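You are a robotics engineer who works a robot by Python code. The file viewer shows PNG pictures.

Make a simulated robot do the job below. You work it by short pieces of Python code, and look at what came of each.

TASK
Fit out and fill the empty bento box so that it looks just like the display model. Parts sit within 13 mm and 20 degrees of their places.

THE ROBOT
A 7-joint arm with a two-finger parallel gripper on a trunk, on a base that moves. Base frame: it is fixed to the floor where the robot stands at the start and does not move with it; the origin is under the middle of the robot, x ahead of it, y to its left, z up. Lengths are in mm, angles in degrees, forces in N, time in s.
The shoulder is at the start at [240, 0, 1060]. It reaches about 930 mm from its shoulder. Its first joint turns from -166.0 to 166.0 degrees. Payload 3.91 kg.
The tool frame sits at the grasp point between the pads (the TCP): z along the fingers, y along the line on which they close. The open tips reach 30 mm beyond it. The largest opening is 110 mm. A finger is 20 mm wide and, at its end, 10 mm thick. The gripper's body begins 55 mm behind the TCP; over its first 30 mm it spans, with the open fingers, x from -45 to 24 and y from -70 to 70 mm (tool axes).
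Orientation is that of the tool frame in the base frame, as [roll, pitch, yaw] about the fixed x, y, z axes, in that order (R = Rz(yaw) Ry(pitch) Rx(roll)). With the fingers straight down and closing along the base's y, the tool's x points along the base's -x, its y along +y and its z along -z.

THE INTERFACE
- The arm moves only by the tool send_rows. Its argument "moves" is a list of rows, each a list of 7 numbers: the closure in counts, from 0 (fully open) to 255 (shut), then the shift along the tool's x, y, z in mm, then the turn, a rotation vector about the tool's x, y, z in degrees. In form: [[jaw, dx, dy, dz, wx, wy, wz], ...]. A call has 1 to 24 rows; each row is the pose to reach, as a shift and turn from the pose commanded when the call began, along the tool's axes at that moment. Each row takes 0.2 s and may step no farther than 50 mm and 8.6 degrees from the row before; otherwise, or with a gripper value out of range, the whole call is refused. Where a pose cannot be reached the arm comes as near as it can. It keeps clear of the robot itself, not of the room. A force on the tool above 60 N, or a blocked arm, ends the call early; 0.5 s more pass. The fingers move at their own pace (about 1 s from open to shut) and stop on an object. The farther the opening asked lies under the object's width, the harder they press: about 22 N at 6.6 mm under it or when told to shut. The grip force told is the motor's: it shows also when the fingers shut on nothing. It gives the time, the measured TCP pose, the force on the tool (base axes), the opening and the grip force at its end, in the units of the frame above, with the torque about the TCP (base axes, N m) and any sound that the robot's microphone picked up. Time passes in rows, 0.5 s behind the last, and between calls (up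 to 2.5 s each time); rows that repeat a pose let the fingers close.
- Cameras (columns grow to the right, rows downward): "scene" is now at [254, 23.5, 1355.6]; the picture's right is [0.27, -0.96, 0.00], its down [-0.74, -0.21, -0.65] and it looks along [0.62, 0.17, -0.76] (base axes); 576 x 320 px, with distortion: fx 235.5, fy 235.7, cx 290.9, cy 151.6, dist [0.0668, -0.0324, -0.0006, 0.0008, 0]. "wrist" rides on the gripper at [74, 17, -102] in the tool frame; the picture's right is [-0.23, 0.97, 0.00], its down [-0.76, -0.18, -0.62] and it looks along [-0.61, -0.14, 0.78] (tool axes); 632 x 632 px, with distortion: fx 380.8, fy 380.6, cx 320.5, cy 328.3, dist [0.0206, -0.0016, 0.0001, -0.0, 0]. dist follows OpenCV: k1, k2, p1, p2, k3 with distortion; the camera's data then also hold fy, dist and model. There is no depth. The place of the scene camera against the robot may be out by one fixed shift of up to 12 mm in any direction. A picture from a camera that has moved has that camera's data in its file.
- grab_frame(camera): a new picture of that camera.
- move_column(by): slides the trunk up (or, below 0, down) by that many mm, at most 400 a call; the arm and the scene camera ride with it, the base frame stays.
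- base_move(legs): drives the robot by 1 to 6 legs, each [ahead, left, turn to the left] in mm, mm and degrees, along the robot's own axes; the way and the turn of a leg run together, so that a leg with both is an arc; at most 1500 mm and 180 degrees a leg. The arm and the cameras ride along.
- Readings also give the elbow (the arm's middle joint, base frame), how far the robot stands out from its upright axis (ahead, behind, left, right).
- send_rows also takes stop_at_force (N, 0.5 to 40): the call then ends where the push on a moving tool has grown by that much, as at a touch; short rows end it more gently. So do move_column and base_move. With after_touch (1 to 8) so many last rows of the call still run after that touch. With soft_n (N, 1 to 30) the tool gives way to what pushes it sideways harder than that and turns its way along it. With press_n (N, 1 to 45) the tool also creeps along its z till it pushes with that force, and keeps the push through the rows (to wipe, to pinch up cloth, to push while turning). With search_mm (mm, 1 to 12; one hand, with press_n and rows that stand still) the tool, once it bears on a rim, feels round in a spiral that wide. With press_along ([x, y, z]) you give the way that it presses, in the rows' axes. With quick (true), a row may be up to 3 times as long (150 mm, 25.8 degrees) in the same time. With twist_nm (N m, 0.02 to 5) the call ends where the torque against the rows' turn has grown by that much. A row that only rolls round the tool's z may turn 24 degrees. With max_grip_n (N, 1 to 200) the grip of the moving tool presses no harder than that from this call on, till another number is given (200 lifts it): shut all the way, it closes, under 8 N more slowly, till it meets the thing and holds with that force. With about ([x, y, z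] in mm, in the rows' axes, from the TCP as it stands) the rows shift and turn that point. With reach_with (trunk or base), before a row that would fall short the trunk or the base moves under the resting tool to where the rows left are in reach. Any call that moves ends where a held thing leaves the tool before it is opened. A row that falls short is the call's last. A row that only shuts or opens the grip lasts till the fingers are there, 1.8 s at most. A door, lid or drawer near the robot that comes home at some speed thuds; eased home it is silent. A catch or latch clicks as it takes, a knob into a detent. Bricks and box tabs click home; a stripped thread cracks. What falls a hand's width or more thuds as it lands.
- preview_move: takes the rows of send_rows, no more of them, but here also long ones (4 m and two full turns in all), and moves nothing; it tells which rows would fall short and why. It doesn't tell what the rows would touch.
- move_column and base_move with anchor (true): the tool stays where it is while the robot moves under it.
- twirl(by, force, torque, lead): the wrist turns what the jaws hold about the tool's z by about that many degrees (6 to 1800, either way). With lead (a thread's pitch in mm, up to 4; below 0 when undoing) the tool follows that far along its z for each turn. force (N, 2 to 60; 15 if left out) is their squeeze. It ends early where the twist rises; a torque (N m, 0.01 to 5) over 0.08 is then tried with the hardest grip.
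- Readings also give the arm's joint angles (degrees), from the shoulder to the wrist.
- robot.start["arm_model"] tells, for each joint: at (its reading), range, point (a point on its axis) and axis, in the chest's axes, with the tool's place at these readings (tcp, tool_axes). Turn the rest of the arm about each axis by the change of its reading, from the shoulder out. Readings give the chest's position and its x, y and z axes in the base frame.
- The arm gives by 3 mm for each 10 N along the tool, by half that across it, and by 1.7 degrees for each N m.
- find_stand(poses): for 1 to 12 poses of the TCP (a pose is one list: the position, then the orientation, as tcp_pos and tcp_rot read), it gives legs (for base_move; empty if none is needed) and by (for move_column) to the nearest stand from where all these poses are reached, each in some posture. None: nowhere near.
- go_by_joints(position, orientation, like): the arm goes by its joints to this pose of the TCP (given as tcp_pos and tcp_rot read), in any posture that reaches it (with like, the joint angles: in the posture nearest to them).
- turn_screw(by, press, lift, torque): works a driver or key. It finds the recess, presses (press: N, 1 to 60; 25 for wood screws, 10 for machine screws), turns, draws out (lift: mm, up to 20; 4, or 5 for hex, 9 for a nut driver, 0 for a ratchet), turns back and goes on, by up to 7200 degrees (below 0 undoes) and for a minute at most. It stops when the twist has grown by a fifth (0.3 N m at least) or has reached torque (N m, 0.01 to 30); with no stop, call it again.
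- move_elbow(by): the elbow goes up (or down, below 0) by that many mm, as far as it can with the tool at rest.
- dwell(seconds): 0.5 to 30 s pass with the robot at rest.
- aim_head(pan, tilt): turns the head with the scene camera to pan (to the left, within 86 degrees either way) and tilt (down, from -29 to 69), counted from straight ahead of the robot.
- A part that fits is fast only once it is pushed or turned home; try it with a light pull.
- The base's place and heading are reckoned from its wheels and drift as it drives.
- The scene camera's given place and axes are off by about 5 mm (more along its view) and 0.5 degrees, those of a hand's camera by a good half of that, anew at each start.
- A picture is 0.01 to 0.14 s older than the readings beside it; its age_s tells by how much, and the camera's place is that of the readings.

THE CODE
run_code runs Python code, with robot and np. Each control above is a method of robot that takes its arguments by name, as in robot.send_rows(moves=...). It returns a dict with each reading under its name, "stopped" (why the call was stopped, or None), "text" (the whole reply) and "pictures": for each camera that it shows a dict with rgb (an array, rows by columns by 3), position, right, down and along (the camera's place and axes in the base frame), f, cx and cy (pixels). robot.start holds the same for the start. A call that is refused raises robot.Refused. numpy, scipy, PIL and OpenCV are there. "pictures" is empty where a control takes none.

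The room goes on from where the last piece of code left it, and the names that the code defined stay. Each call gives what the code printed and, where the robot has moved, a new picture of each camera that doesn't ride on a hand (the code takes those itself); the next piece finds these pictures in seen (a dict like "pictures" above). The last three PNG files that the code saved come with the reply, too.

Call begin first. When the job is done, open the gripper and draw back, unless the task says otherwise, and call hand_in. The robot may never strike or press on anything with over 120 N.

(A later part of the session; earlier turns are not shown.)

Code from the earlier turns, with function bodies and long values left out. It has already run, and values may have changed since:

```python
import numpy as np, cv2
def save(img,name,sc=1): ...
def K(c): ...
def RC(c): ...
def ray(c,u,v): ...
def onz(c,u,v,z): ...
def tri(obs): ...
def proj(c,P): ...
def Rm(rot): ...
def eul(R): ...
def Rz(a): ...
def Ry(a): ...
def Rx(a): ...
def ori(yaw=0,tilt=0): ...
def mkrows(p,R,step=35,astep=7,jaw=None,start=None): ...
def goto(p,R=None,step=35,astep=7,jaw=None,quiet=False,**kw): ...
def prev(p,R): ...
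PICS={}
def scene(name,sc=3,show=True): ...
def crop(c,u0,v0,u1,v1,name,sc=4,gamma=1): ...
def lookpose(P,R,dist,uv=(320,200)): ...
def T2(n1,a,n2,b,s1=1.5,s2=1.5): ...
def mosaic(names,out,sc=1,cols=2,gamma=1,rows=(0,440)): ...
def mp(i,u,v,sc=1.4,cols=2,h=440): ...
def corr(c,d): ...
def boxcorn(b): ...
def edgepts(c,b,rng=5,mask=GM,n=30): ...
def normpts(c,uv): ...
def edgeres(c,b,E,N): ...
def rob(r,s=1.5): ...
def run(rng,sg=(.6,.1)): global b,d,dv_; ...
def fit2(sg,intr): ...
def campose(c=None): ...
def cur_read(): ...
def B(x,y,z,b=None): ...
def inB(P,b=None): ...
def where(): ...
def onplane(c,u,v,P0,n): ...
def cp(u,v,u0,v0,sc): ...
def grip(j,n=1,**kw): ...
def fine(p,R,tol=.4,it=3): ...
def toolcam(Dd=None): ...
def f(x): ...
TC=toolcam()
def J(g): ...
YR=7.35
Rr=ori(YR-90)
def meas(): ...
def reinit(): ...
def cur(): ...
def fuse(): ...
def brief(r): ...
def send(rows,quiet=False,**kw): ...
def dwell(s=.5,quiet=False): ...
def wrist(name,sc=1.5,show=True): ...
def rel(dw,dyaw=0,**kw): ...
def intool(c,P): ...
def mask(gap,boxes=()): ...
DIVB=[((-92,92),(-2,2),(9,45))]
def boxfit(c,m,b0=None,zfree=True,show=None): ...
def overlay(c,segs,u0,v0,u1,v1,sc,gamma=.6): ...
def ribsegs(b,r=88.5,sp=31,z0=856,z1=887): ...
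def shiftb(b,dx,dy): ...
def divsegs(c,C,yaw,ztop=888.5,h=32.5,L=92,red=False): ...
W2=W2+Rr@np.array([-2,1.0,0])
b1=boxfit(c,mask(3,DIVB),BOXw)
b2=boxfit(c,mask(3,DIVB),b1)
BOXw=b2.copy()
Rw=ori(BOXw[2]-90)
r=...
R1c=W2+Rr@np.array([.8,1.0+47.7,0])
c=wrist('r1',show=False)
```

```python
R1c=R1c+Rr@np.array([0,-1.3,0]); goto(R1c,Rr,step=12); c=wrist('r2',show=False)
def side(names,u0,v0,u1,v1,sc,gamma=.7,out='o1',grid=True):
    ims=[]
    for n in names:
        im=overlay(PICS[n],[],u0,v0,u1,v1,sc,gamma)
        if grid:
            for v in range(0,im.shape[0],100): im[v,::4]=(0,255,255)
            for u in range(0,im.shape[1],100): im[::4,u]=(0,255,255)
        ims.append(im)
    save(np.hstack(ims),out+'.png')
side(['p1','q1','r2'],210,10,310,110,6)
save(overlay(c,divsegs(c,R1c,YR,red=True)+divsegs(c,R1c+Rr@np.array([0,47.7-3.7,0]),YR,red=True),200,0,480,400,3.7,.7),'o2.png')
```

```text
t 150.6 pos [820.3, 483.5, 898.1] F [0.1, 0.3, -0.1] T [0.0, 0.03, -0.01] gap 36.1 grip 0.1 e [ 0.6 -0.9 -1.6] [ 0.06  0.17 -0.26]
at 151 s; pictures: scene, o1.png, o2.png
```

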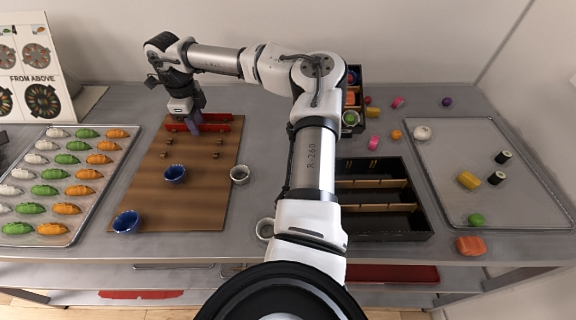

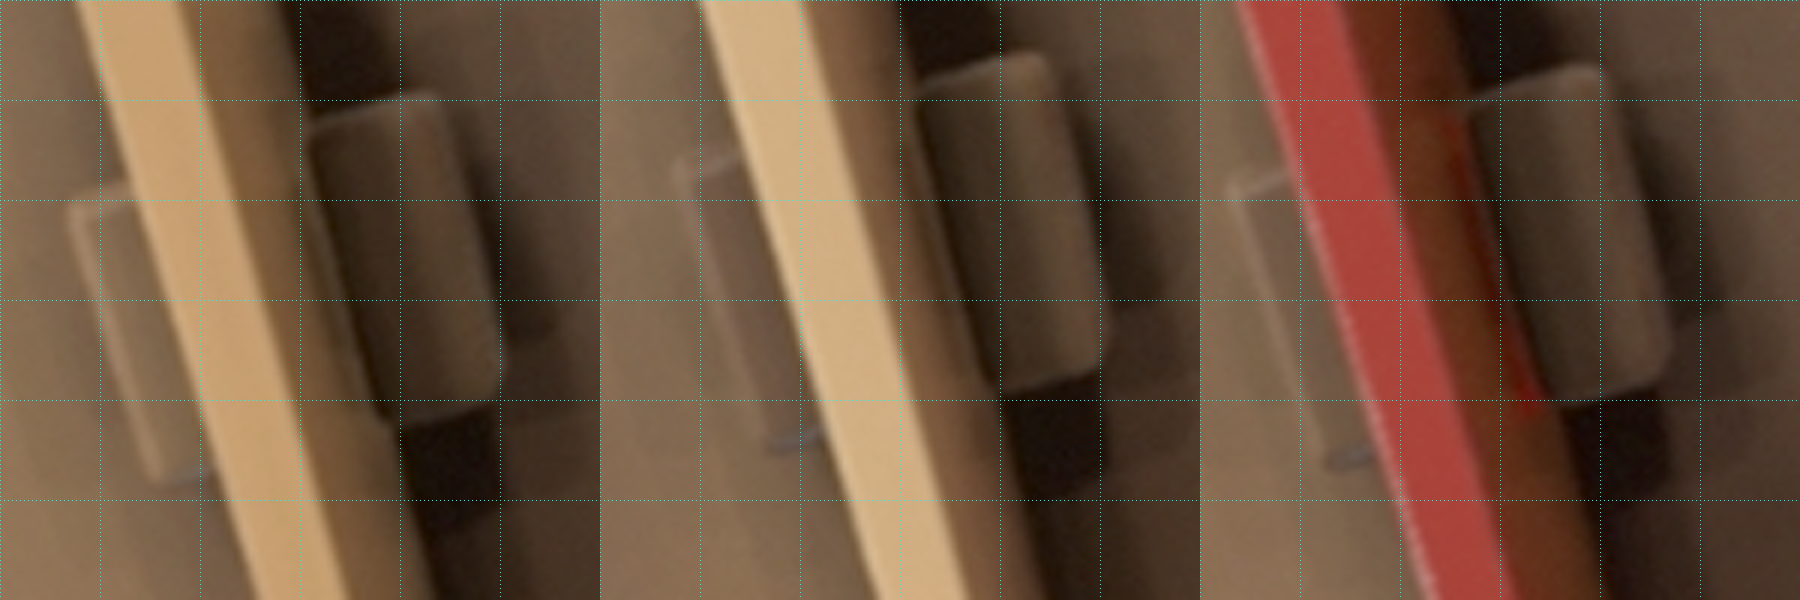

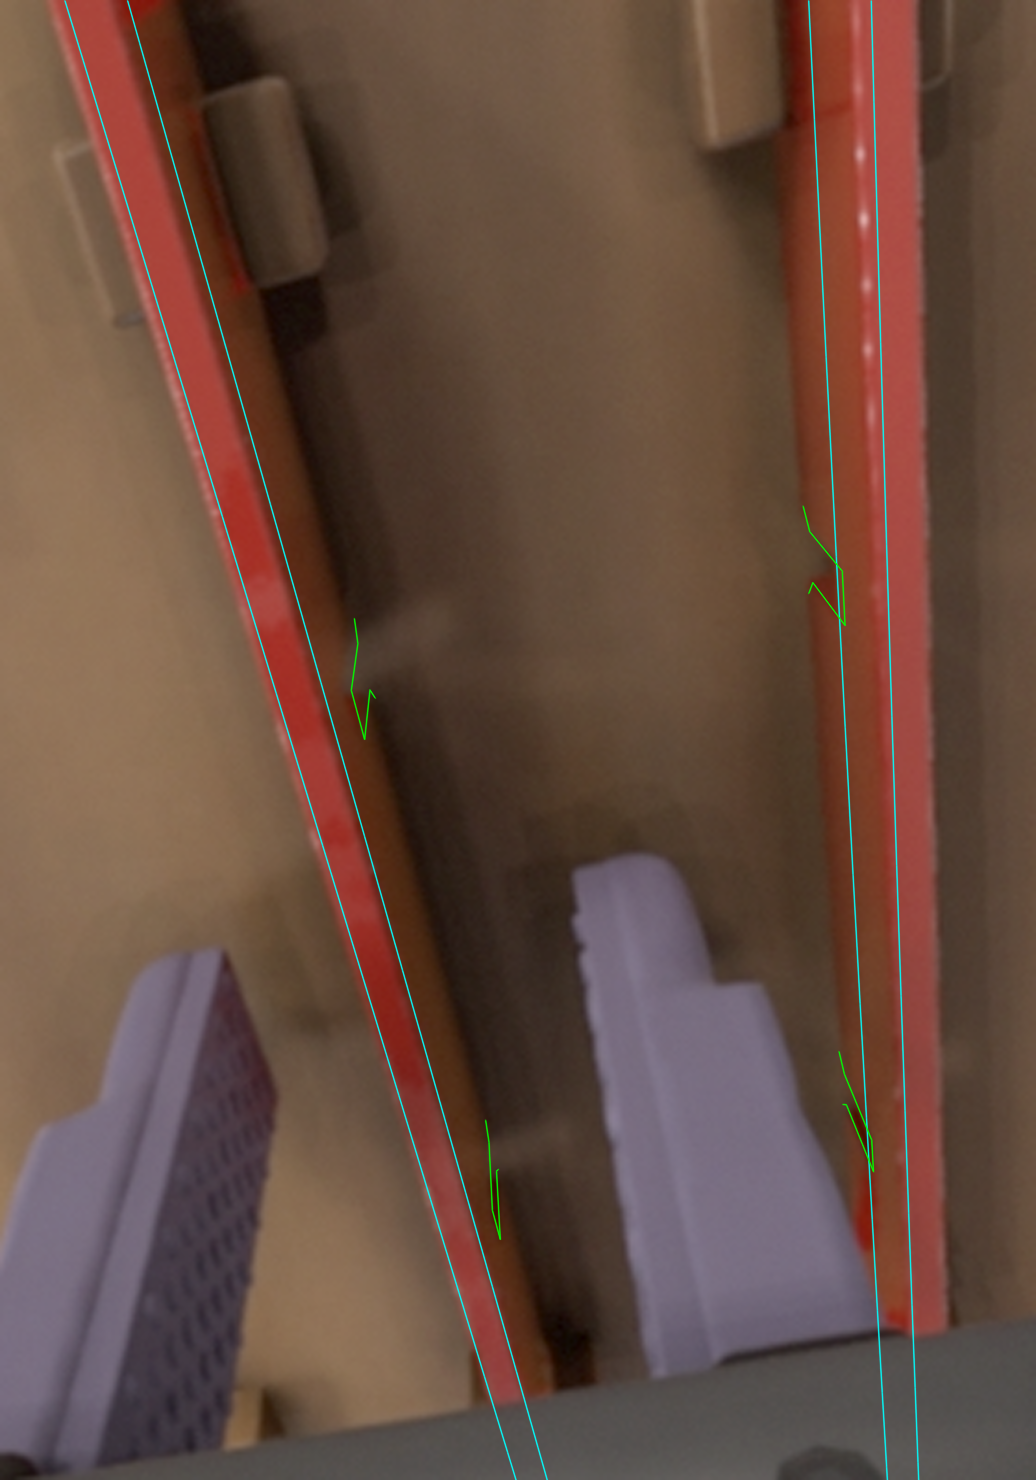

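```python
rel(Rr@np.array([1.5,-1.0,0])); grip(J(10)); grip(255,2); dwell(); wrist('r3',show=False)
side(['p2','r3'],210,10,310,110,6)
rel([0,0,15],step=3,stop_at_force=12); rel([0,0,60],step=15); rel([0,0,70],quiet=True)
Rd=ori(BOXw[2])
goto(B(-50,200,1045,BOXw),ori(BOXw[2]-45),quiet=True)
r=goto(B(0,31,1045,BOXw),Rd); print(r['joint angles']); c=wrist('r4',show=False); b0=boxfit(c,mask(3,DIVB),BOXw)
save(overlay(c,ribsegs(b0,r=90,z0=856,z1=887.5),40,0,560,400,3),'o2.png')
```

```text
t 151.0 pos [820.3, 486.9, 898.9] F [-0.2, -0.1, -0.1] T [0.01, 0.0, 0.03] gap 36.1 grip 0.2 e [ 1.  -0.5 -0. ] [ 0.08  0.16 -0.23]
t 151.8 pos [820.2, 486.9, 898.9] F [0.2, -0.1, -1.0] T [0.0, 0.0, 0.0] gap 10.0 grip 0.2 e [ 1.  -0.5 -0. ] [ 0.08  0.16 -0.23]
    ['mean force: [0.09, 0.18, 0.13]']
t 152.8 pos [820.5, 486.9, 898.9] F [0.0, -0.1, -0.2] T [0.02, -0.03, 0.08] gap 2.8 grip 21.9 e [ 1.  -0.5 -0. ] [ 0.08  0.16 -0.23]
    ['mean force: [0.62, 0.16, 0.04]']
t 153.3 pos [820.5, 486.9, 898.9] F [1.4, 0.9, -0.9] T [-0.02, -0.06, 0.07] gap 2.8 grip 22.1 e [ 1.  -0.5 -0. ] [ 0.08  0.16 -0.23]
    ['mean force: [0.97, -0.03, 0.15]']
t 154.9 pos [819.3, 487.5, 913.3] F [-0.9, 0.4, -0.6] T [0.0, 0.01, -0.01] gap 2.8 grip 21.6 e [ 0.5  1.2 -0.4] [ 0.11  0.17 -0.23]
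t 156.3 pos [819.0, 485.7, 974.8] F [-0.4, 0.1, 0.4] T [-0.05, -0.01, 0.0] gap 2.8 grip 21.8 e [-0.4 -0.6  1.8] [ 0.08  0.2  -0.21]
t 161.8 pos [655.1, 30.3, 1044.6] F [-0.5, 0.9, -0.8] T [0.0, 0.01, 0.0] gap 2.8 grip 22.0 e [-0.7  0.4  0.1] [-0.16 -0.21 -0.15]
[96.7, 104.9, -64.1, 127.8, -62.3, 100.1, -144.8]
box [660.82  -0.32   9.63 891.98] rms 0.12 n [50 19 43 12] TCP in box [   0.54   31.33 1045.01]
at 162 s; pictures: scene, o1.png, o2.png
```

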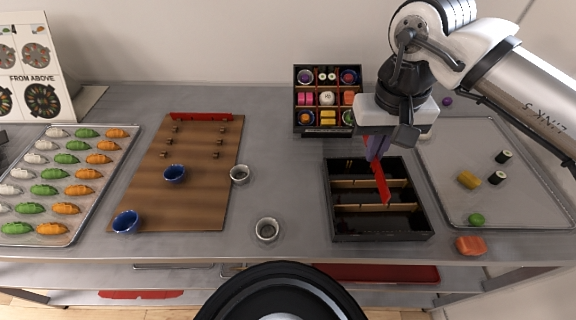

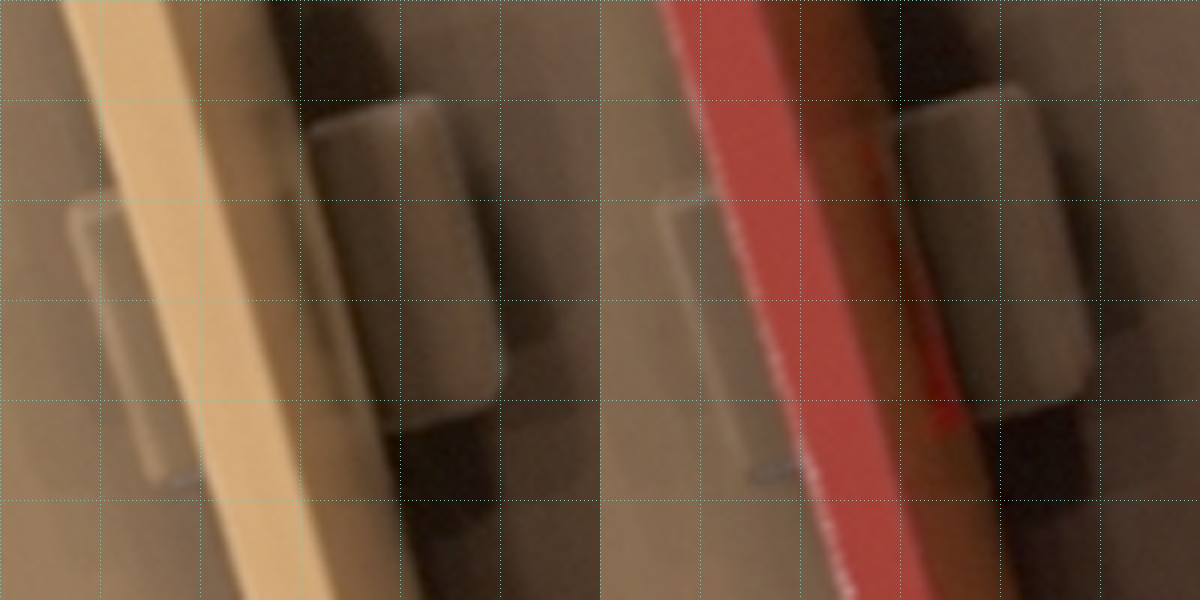

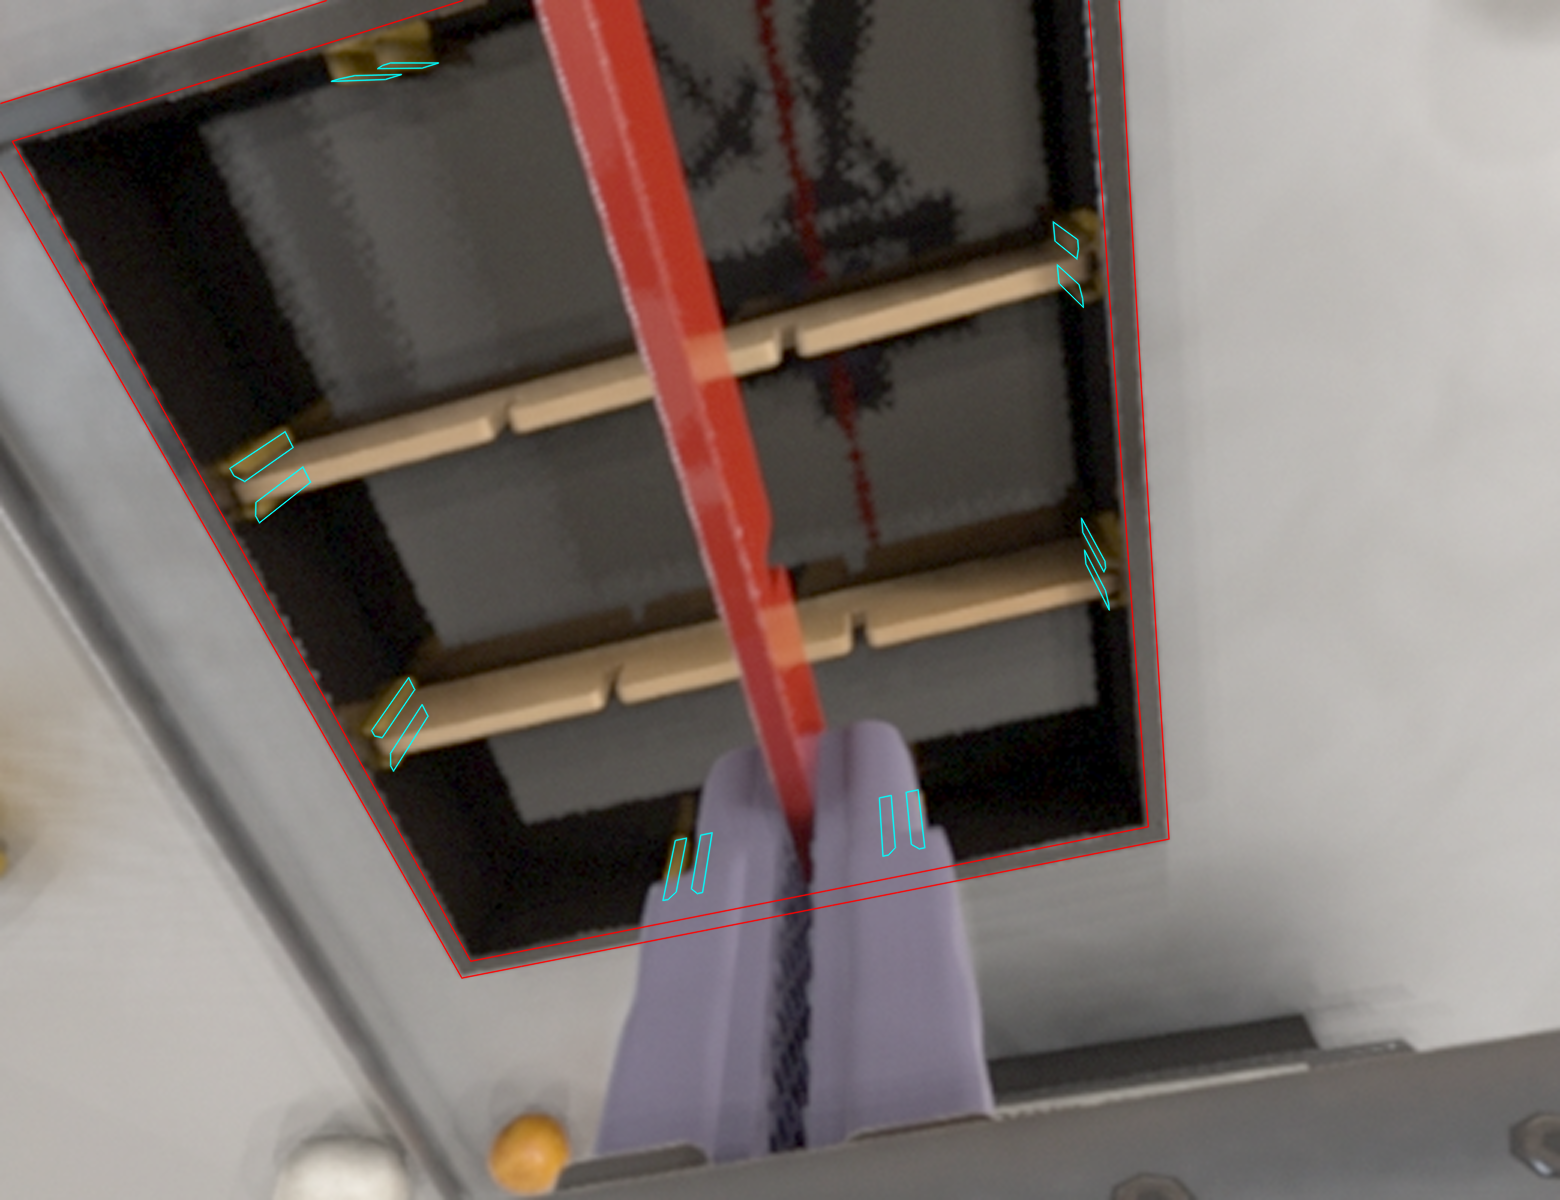

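```python
BOXd=b0.copy(); Rd=ori(BOXd[2])
goto(B(.5,31,995,BOXd),Rd); c=wrist('r5',show=False); b1=boxfit(c,mask(3,DIVB),BOXd)
goto(B(.5,31,942,BOXd),Rd); c=wrist('r6',show=False); b2=boxfit(c,mask(3,DIVB),b1)
def woodsegs(b): return sum([divsegs(None,B(s_*31,0,0,b),b[2],ztop=887) for s_ in (-1,1)],[])
def heldsegs(c,dx=0):
    p,R=c['tcp']; yaw=np.degrees(np.arctan2(-R[1,0],-R[0,0]))+90
    return [(S,(255,255,0)) for S,col in divsegs(c,p+R@np.array([dx,0,0]),yaw,ztop=p[2]-10.5,red=True)]
save(overlay(c,ribsegs(b2,r=90,z0=856,z1=887.5)+woodsegs(b2)+heldsegs(c,.5),130,100,480,400,5,.8),'o2.png')
```

```text
t 162.8 pos [656.1, 30.0, 995.7] F [-0.5, -0.3, -0.3] T [-0.02, -0.03, 0.01] gap 2.8 grip 21.8 e [-0.4 -0.1  0.3] [-0.04 -0.14  0.12]
box [661.01  -0.16   9.35 891.72] rms 0.11 n [45 19 43  6] TCP in box [  0.1   30.88 995.03]
t 163.7 pos [656.2, 29.2, 941.9] F [0.5, 0.6, -0.5] T [0.0, -0.01, 0.0] gap 2.8 grip 22.1 e [-0.2 -0.5 -0.3] [-0.01 -0.14  0.18]
box [660.98   0.11   9.21 892.2 ] rms 0.1 n [30  0 40  0] TCP in box [  0.02  30.56 941.97]
at 164 s; pictures: scene, o2.png
```

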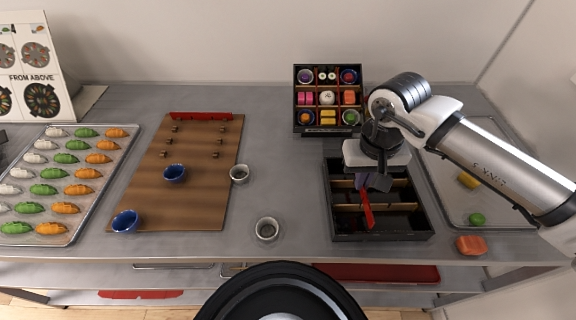

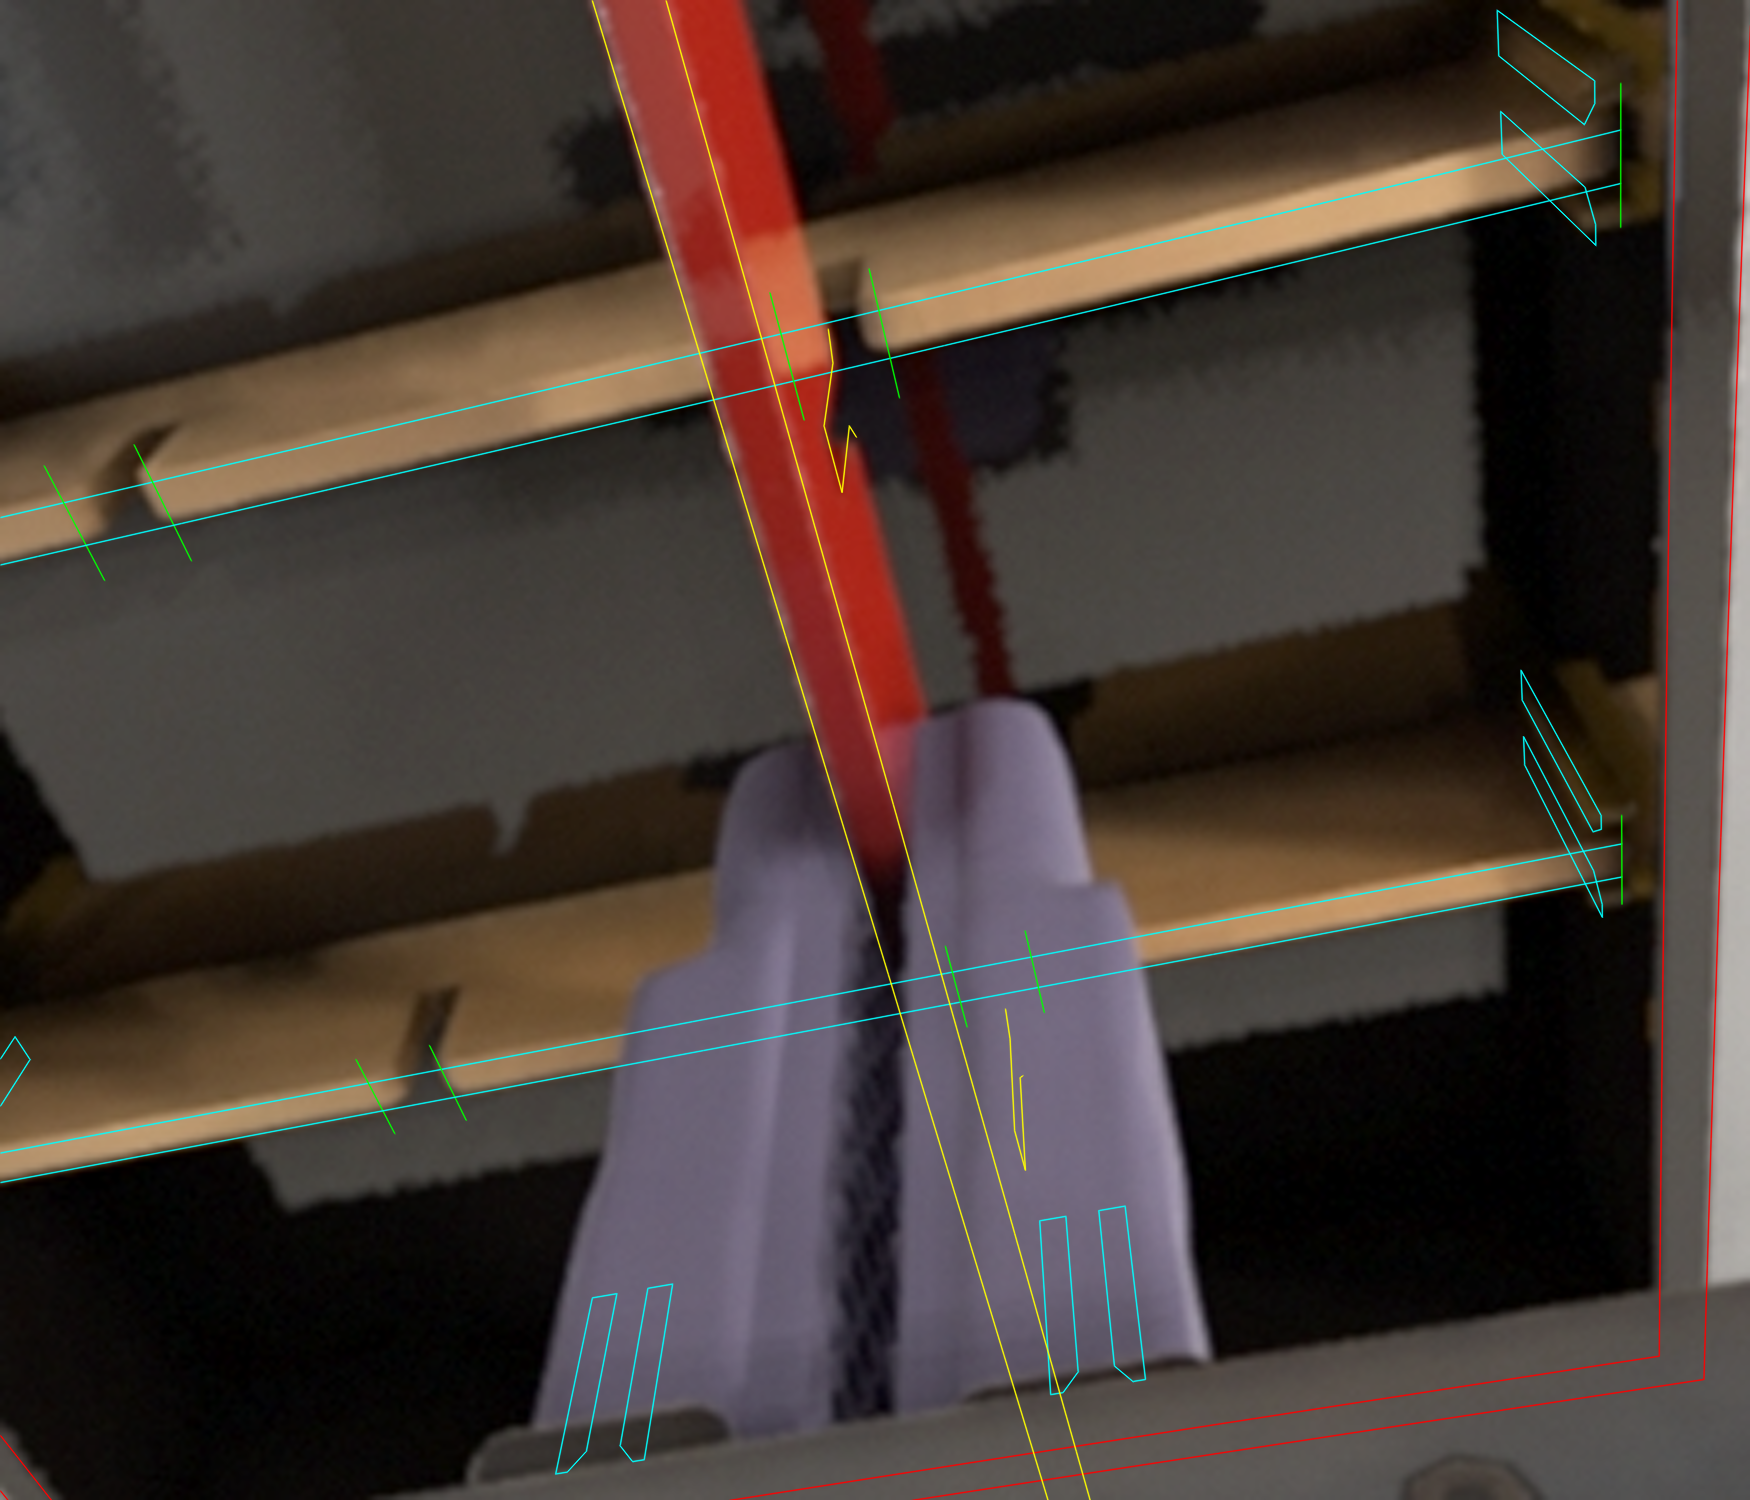

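```python
BOXd=b2.copy(); Rd=ori(BOXd[2]+.05)
goto(B(-.4,31,935,BOXd),Rd)
r=goto(B(-.4,31,920,BOXd),Rd,step=2,stop_at_force=6); dwell(); c=wrist('r7',show=False); b3=boxfit(c,mask(3,DIVB),BOXd)
if not r['stopped']:
    r=rel([0,0,-27],step=2,stop_at_force=8); dwell()
c=wrist('r8')
```

```text
t 164.3 pos [655.8, 31.8, 935.3] F [-0.4, 0.0, 0.2] T [-0.02, 0.01, 0.03] gap 2.8 grip 21.8 e [0.6 0.7 0.8] [-0.05 -0.06  0.11]
t 166.2 pos [656.4, 31.8, 925.8] F [0.6, 0.2, -0.7] T [0.0, -0.01, 0.0] gap 2.8 grip 22.4 e [0.6 0.7 0.8] [-0.05 -0.06  0.11]
    ["stopped in row 7: the force on the tool changed by as much as was asked; the commanded pose now lies on the row's line, as far along as the tool got"]
t 166.7 pos [656.8, 30.0, 927.7] F [-0.6, 0.5, -0.6] T [-0.03, 0.0, 0.02] gap 2.8 grip 21.9 e [0.6 0.7 0.8] [-0.05 -0.06  0.11]
    ['mean force: [0.07, -0.33, 0.1]']
box [661.06  -0.3    9.24 891.35] rms 0.22 n [21  0 36  0] TCP in box [ -0.37  31.44 926.17]
at 167 s; pictures: scene, r8.png
```

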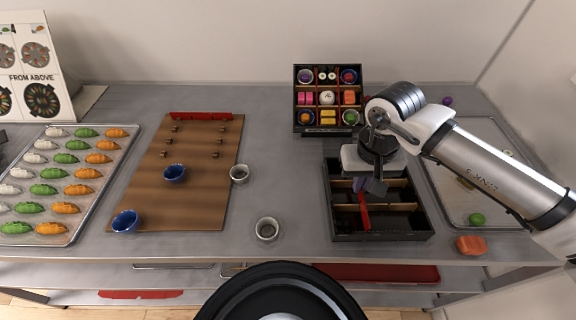

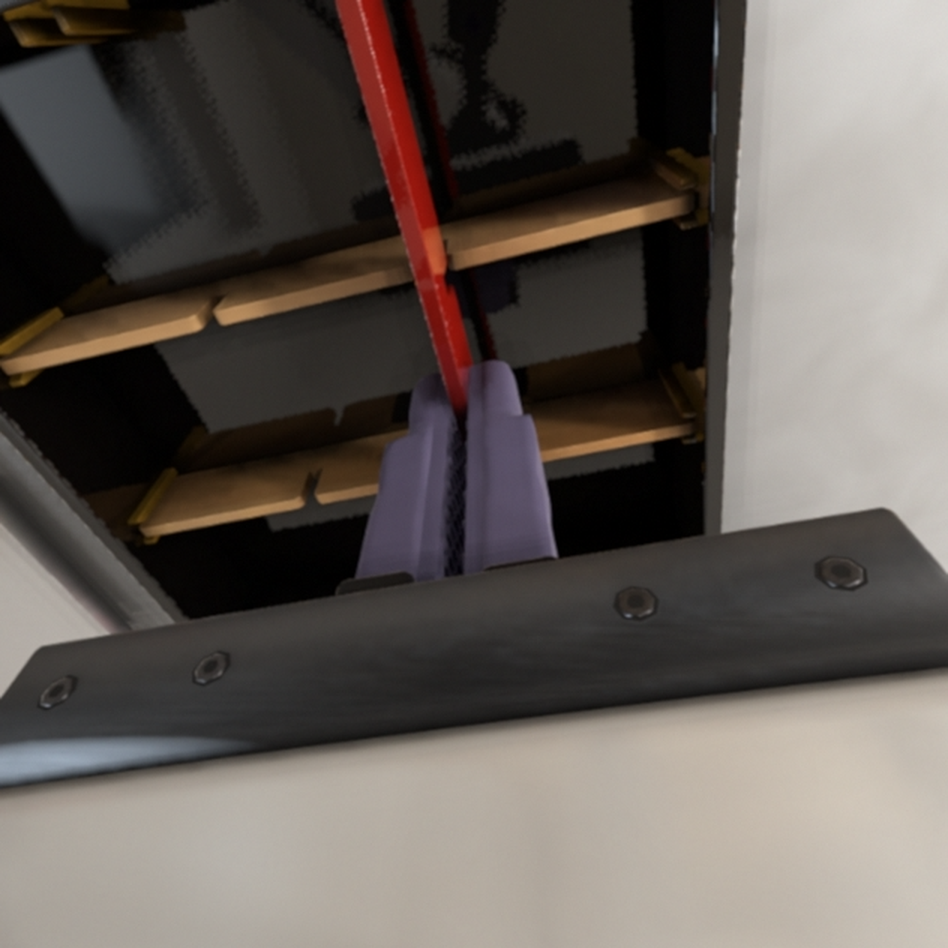

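```python
ims=[overlay(PICS[n],heldsegs(PICS[n],-.4),200,0,360,300,5,.8) for n in ('r6','r7')]
save(np.hstack(ims),'o1.png')
S=scene('s2',show=False); crop('s2',310,140,450,250,'c1',10,.6)
```

```text
at 167 s; pictures: o1.png, c1.png
```

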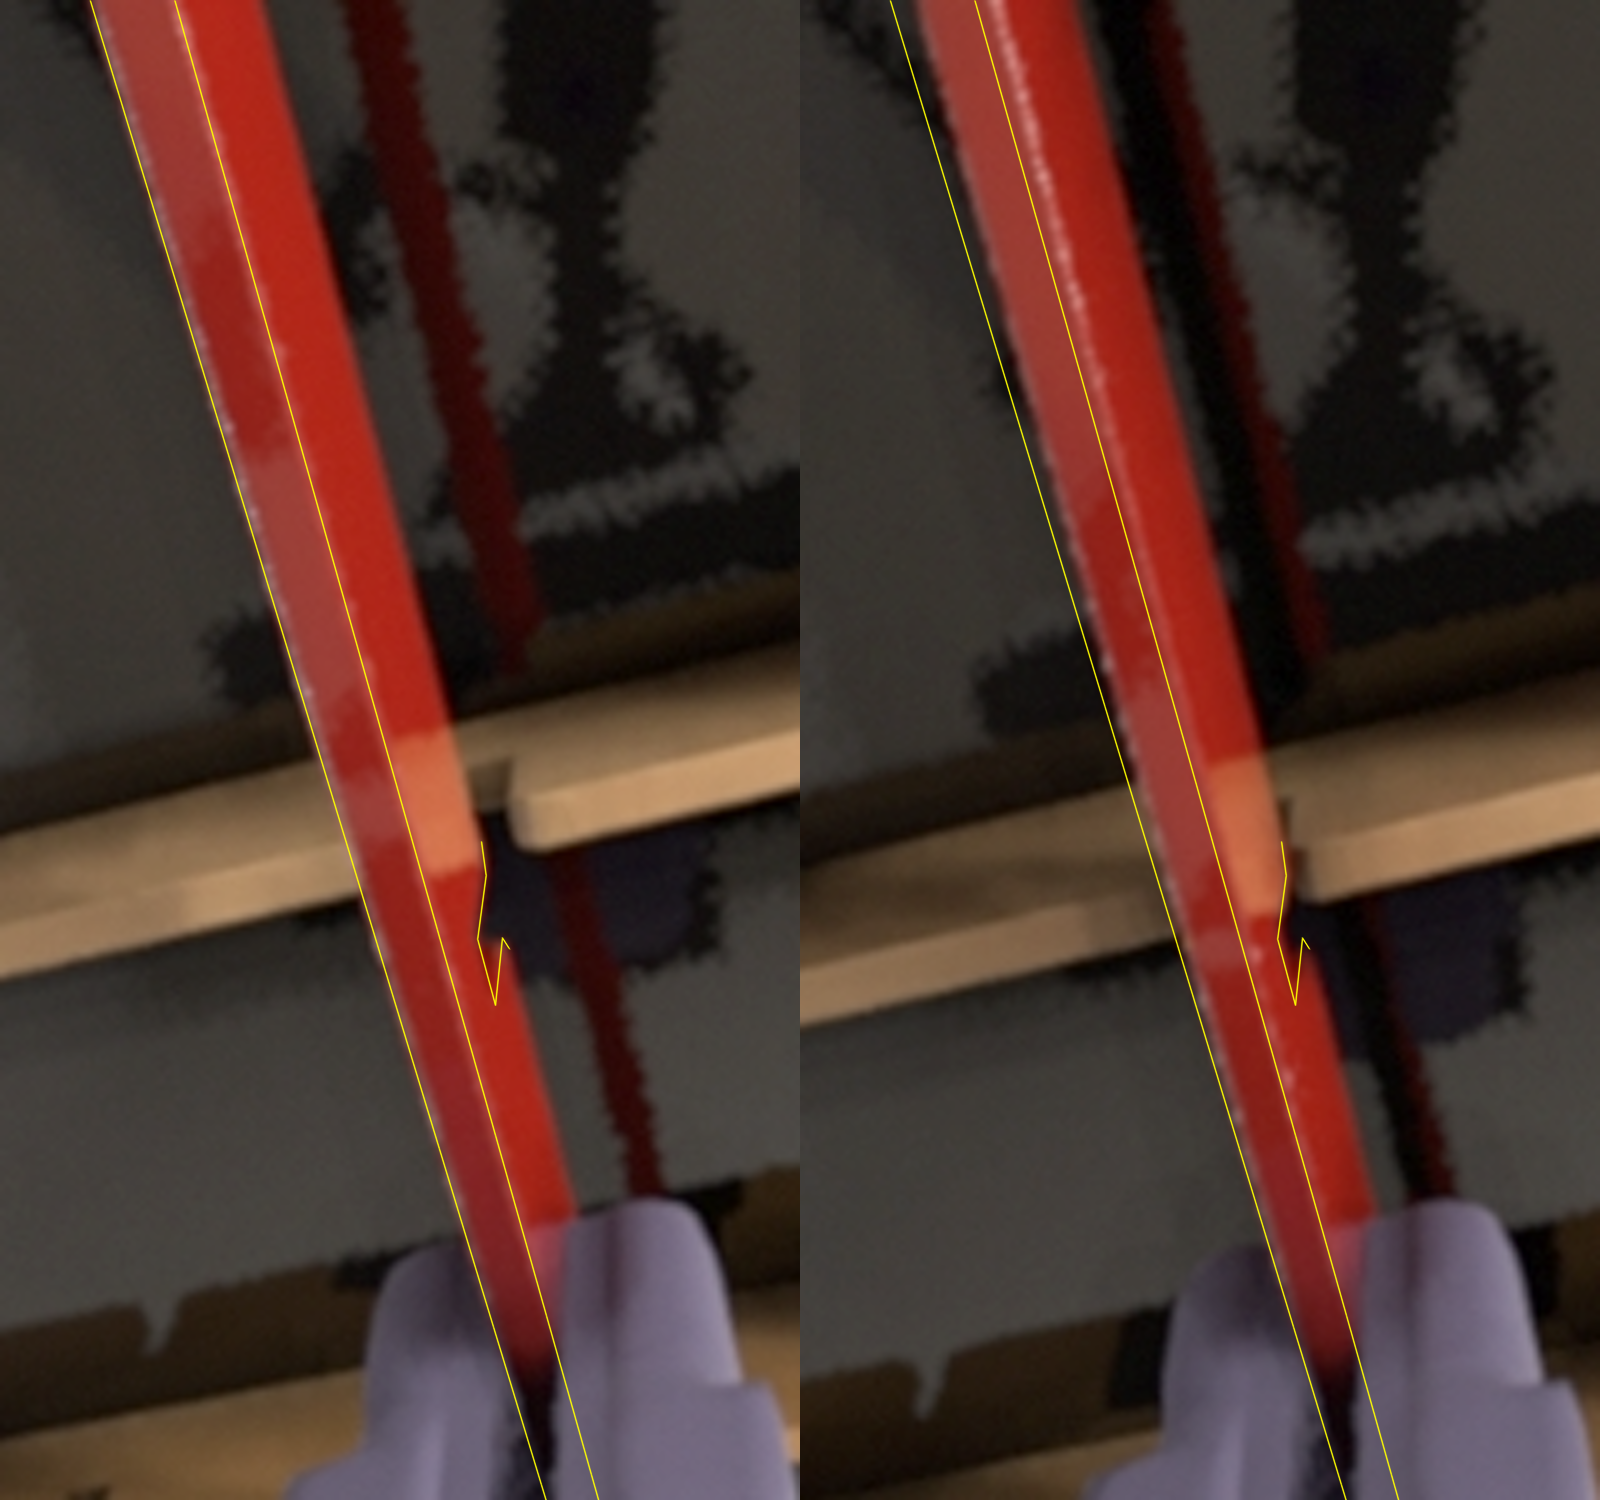

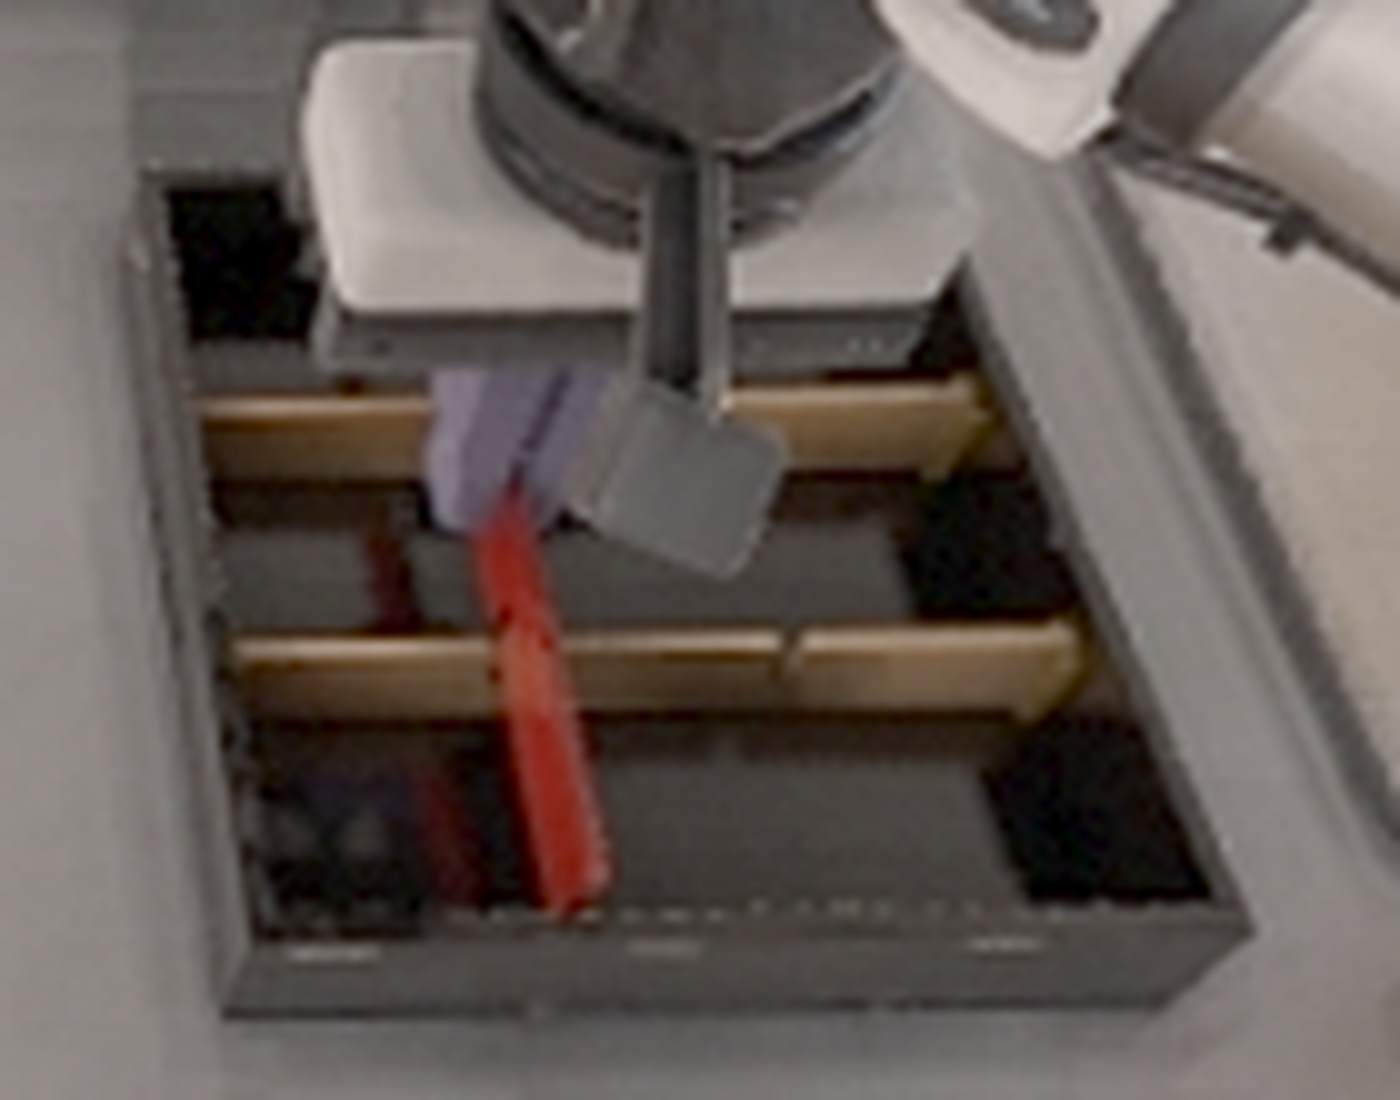

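```python
r=rel([0,0,25],step=2,stop_at_force=8); c=wrist('r9',show=False); b4=boxfit(c,mask(3,DIVB),BOXd)
rel([0,0,20],quiet=True)
goto(B(40,175,972,BOXd),Rd); goto(B(40,175,908,BOXd),Rd,step=15)
r=rel([0,0,-20],step=2,stop_at_force=8); dwell(); where(); c=wrist('r10',show=False)
ims=[overlay(PICS[n],heldsegs(PICS[n],-.4),200,0,360,300,5,.8) for n in ('r9','r10')]
save(np.hstack(ims),'o1.png')
```

```text
t 169.6 pos [656.8, 29.2, 951.5] F [-0.4, -0.2, -0.9] T [-0.04, -0.01, 0.0] gap 2.8 grip 22.0 e [ 0.7 -0.4 -0.4] [-0.1   0.07  0.06]
box [661.07  -0.35   9.4  891.68] rms 0.05 n [34  0 43  0] TCP in box [ -0.16  31.39 951.09]
t 171.7 pos [673.0, 179.3, 972.0] F [0.3, 0.2, 0.9] T [0.01, 0.0, -0.01] gap 2.8 grip 22.2 e [0.5 0.3 0.3] [-0.09  0.05  0.03]
t 173.1 pos [674.1, 179.0, 908.1] F [-0.3, 0.4, -0.1] T [0.0, -0.04, 0.0] gap 2.8 grip 22.3 e [ 1.6 -0.4  0. ] [-0.15  0.12  0.05]
t 175.5 pos [675.8, 179.5, 888.7] F [1.4, 0.1, 6.3] T [-0.03, 0.16, 0.0] gap 2.8 grip 21.8 e [1.9 0.6 1.4] [-0.12  0.4   0.06]
t 176.0 pos [675.8, 179.5, 888.7] F [0.9, -0.5, 5.2] T [-0.02, 0.15, 0.01] gap 2.8 grip 21.7 e [1.9 0.6 1.4] [-0.12  0.4   0.06]
    ['mean force: [1.12, -0.38, 4.91]']
TCP [672.67 179.2  888.  ] inB [ 41.55 175.53 888.  ] rot rel [-0.02  0.02  9.26]
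at 176 s; pictures: scene, o1.png
```

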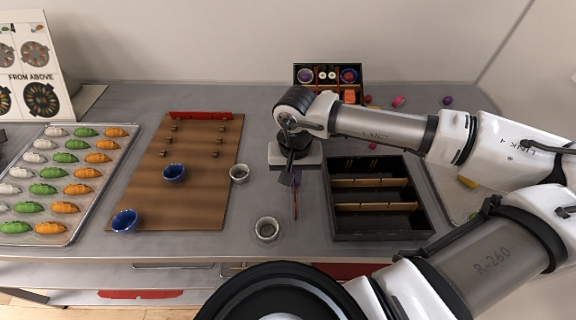

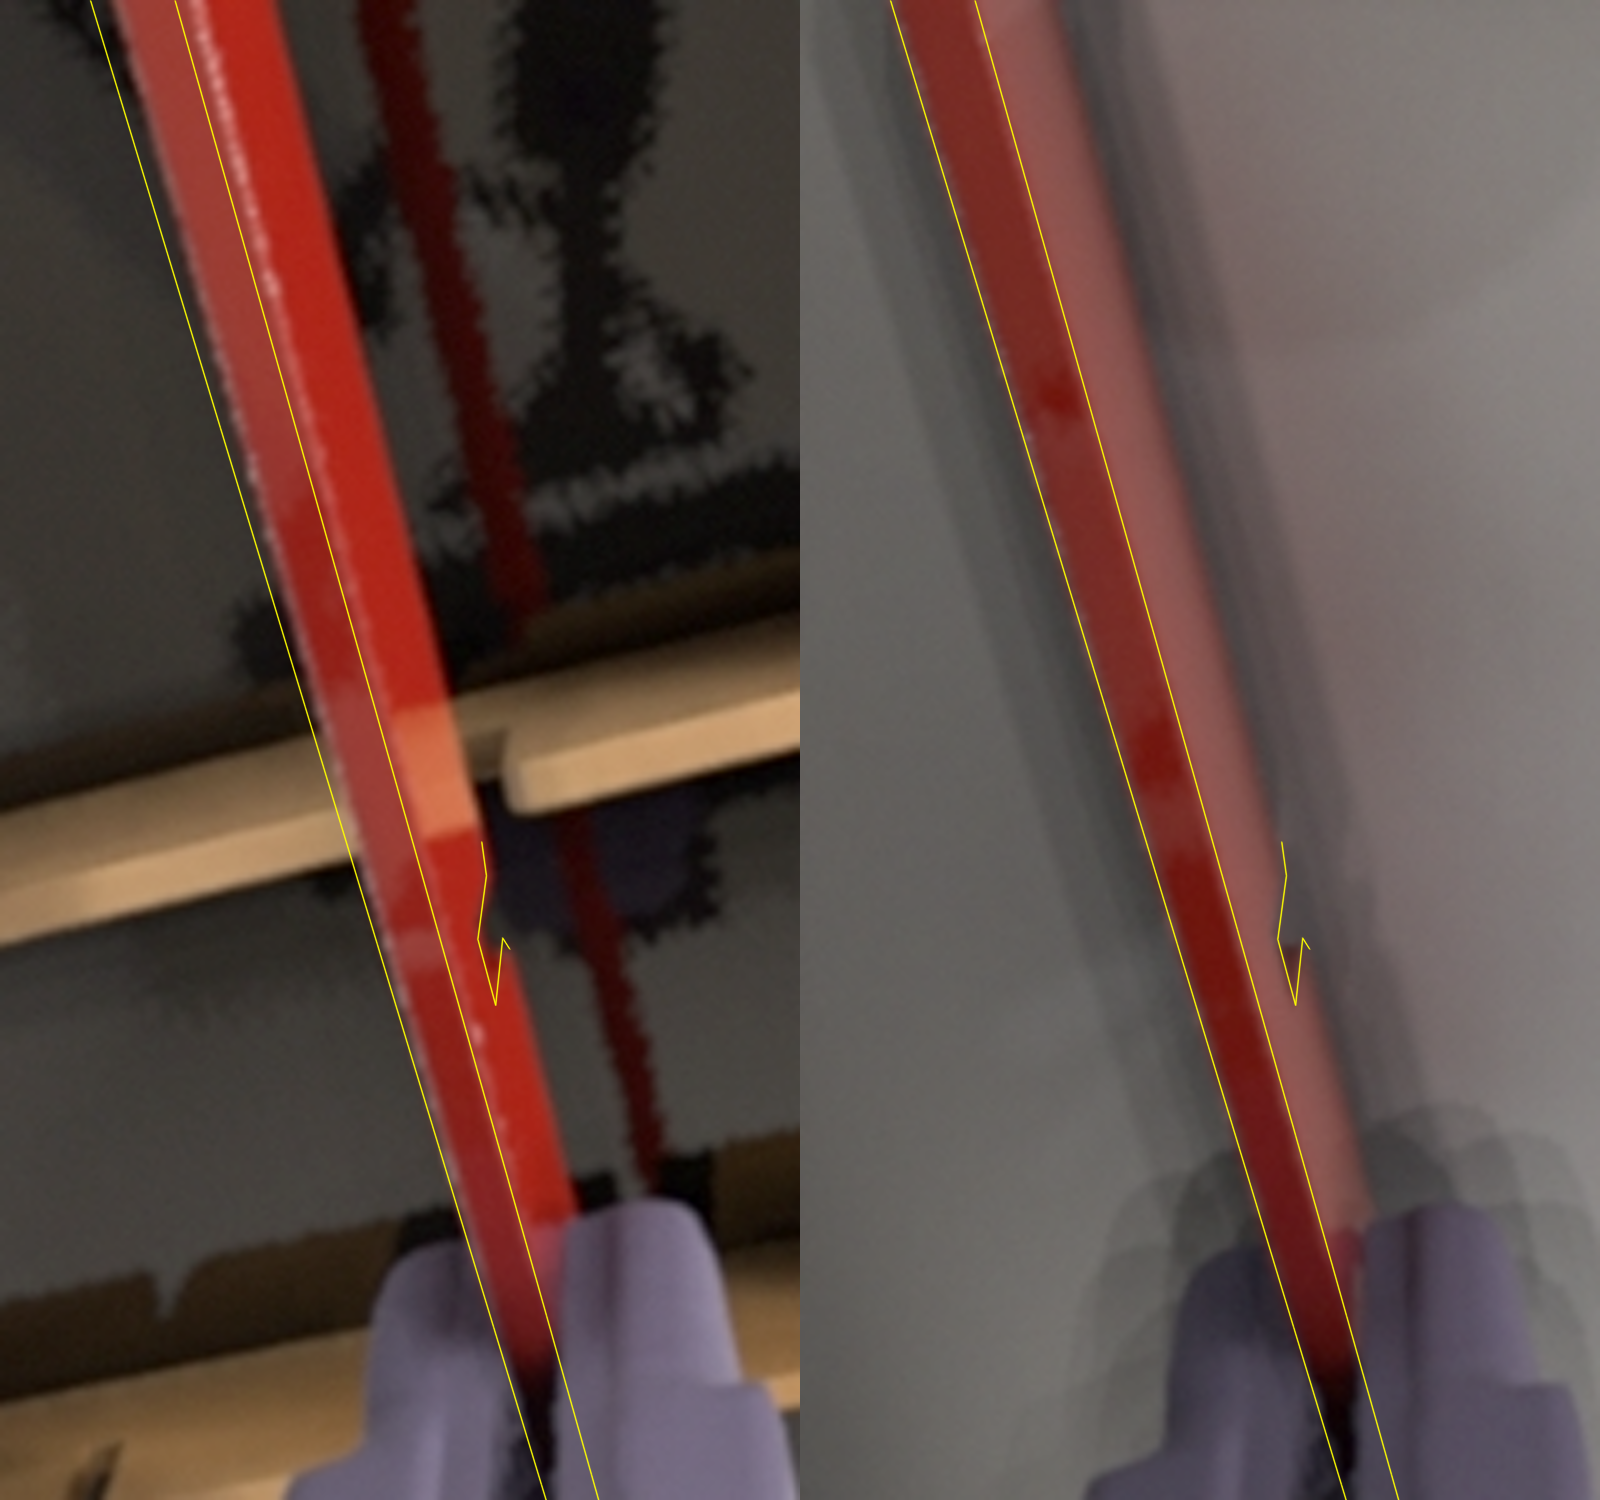

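```python
rel([0,0,10],step=3,quiet=True); goto(B(40,175,1000,BOXd),Rd,quiet=True)
goto(B(-.4,31,1000,BOXd),Rd); c=wrist('r11',show=False); b1=boxfit(c,mask(3,DIVB),BOXd)
goto(B(-.4,31,945,BOXd),Rd); c=wrist('r12',show=False); b2=boxfit(c,mask(3,DIVB),b1)
def heldsegs(c,dx=0,top=10,h=30):
    p,R=c['tcp']; yaw=np.degrees(np.arctan2(-R[1,0],-R[0,0]))+90
    return [(S,(255,255,0)) for S,col in divsegs(c,p+R@np.array([dx,0,0]),yaw,ztop=p[2]-top,h=h,red=True)]
save(overlay(c,ribsegs(b2,r=90,z0=857,z1=888)+woodsegs(b2)+heldsegs(c,0),230,100,480,400,6,.6),'o2.png')
def redge(c,v):
    row=c['rgb'][v-3:v+4].astype(float).mean(0); s_=row[:,0]-row[:,1]; s_=s_[190:330]
    i=np.argmax(s_>45); return round(190+i-(s_[i]-45)/(s_[i]-s_[i-1]),2)
for n in ['r5','r6','r7','r9','r10','r11','r12']: print(n,redge(PICS[n],10),redge(PICS[n],100),redge(PICS[n],215))
```

```text
t 179.6 pos [656.8, 29.9, 1000.8] F [0.0, 0.2, 0.4] T [-0.03, 0.02, 0.01] gap 2.8 grip 22.3 e [ 0.8 -0.1  1.1] [-0.   -0.06  0.04]
box [659.72  -0.77   9.47 891.53] rms 0.1 n [46 19 43  8] TCP in box [   1.2    31.64 1000.1 ]
t 180.3 pos [655.5, 30.7, 946.0] F [-0.3, -0.4, 0.8] T [0.02, -0.03, -0.02] gap 2.8 grip 22.2 e [-0.2 -0.2  0.7] [-0.03 -0.12  0.  ]
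box [659.71  -0.63   9.34 891.44] rms 0.09 n [30  0 41  0] TCP in box [  1.03  31.52 945.06]
r5 221.57 249.24 283.85
r6 221.19 248.81 283.19
r7 225.85 251.63 284.64
r9 225.6 251.51 284.59
r10 221.72 248.91 283.74
r11 221.05 248.3 283.38
r12 220.98 248.38 283.15
at 180 s; pictures: scene, o2.png
```

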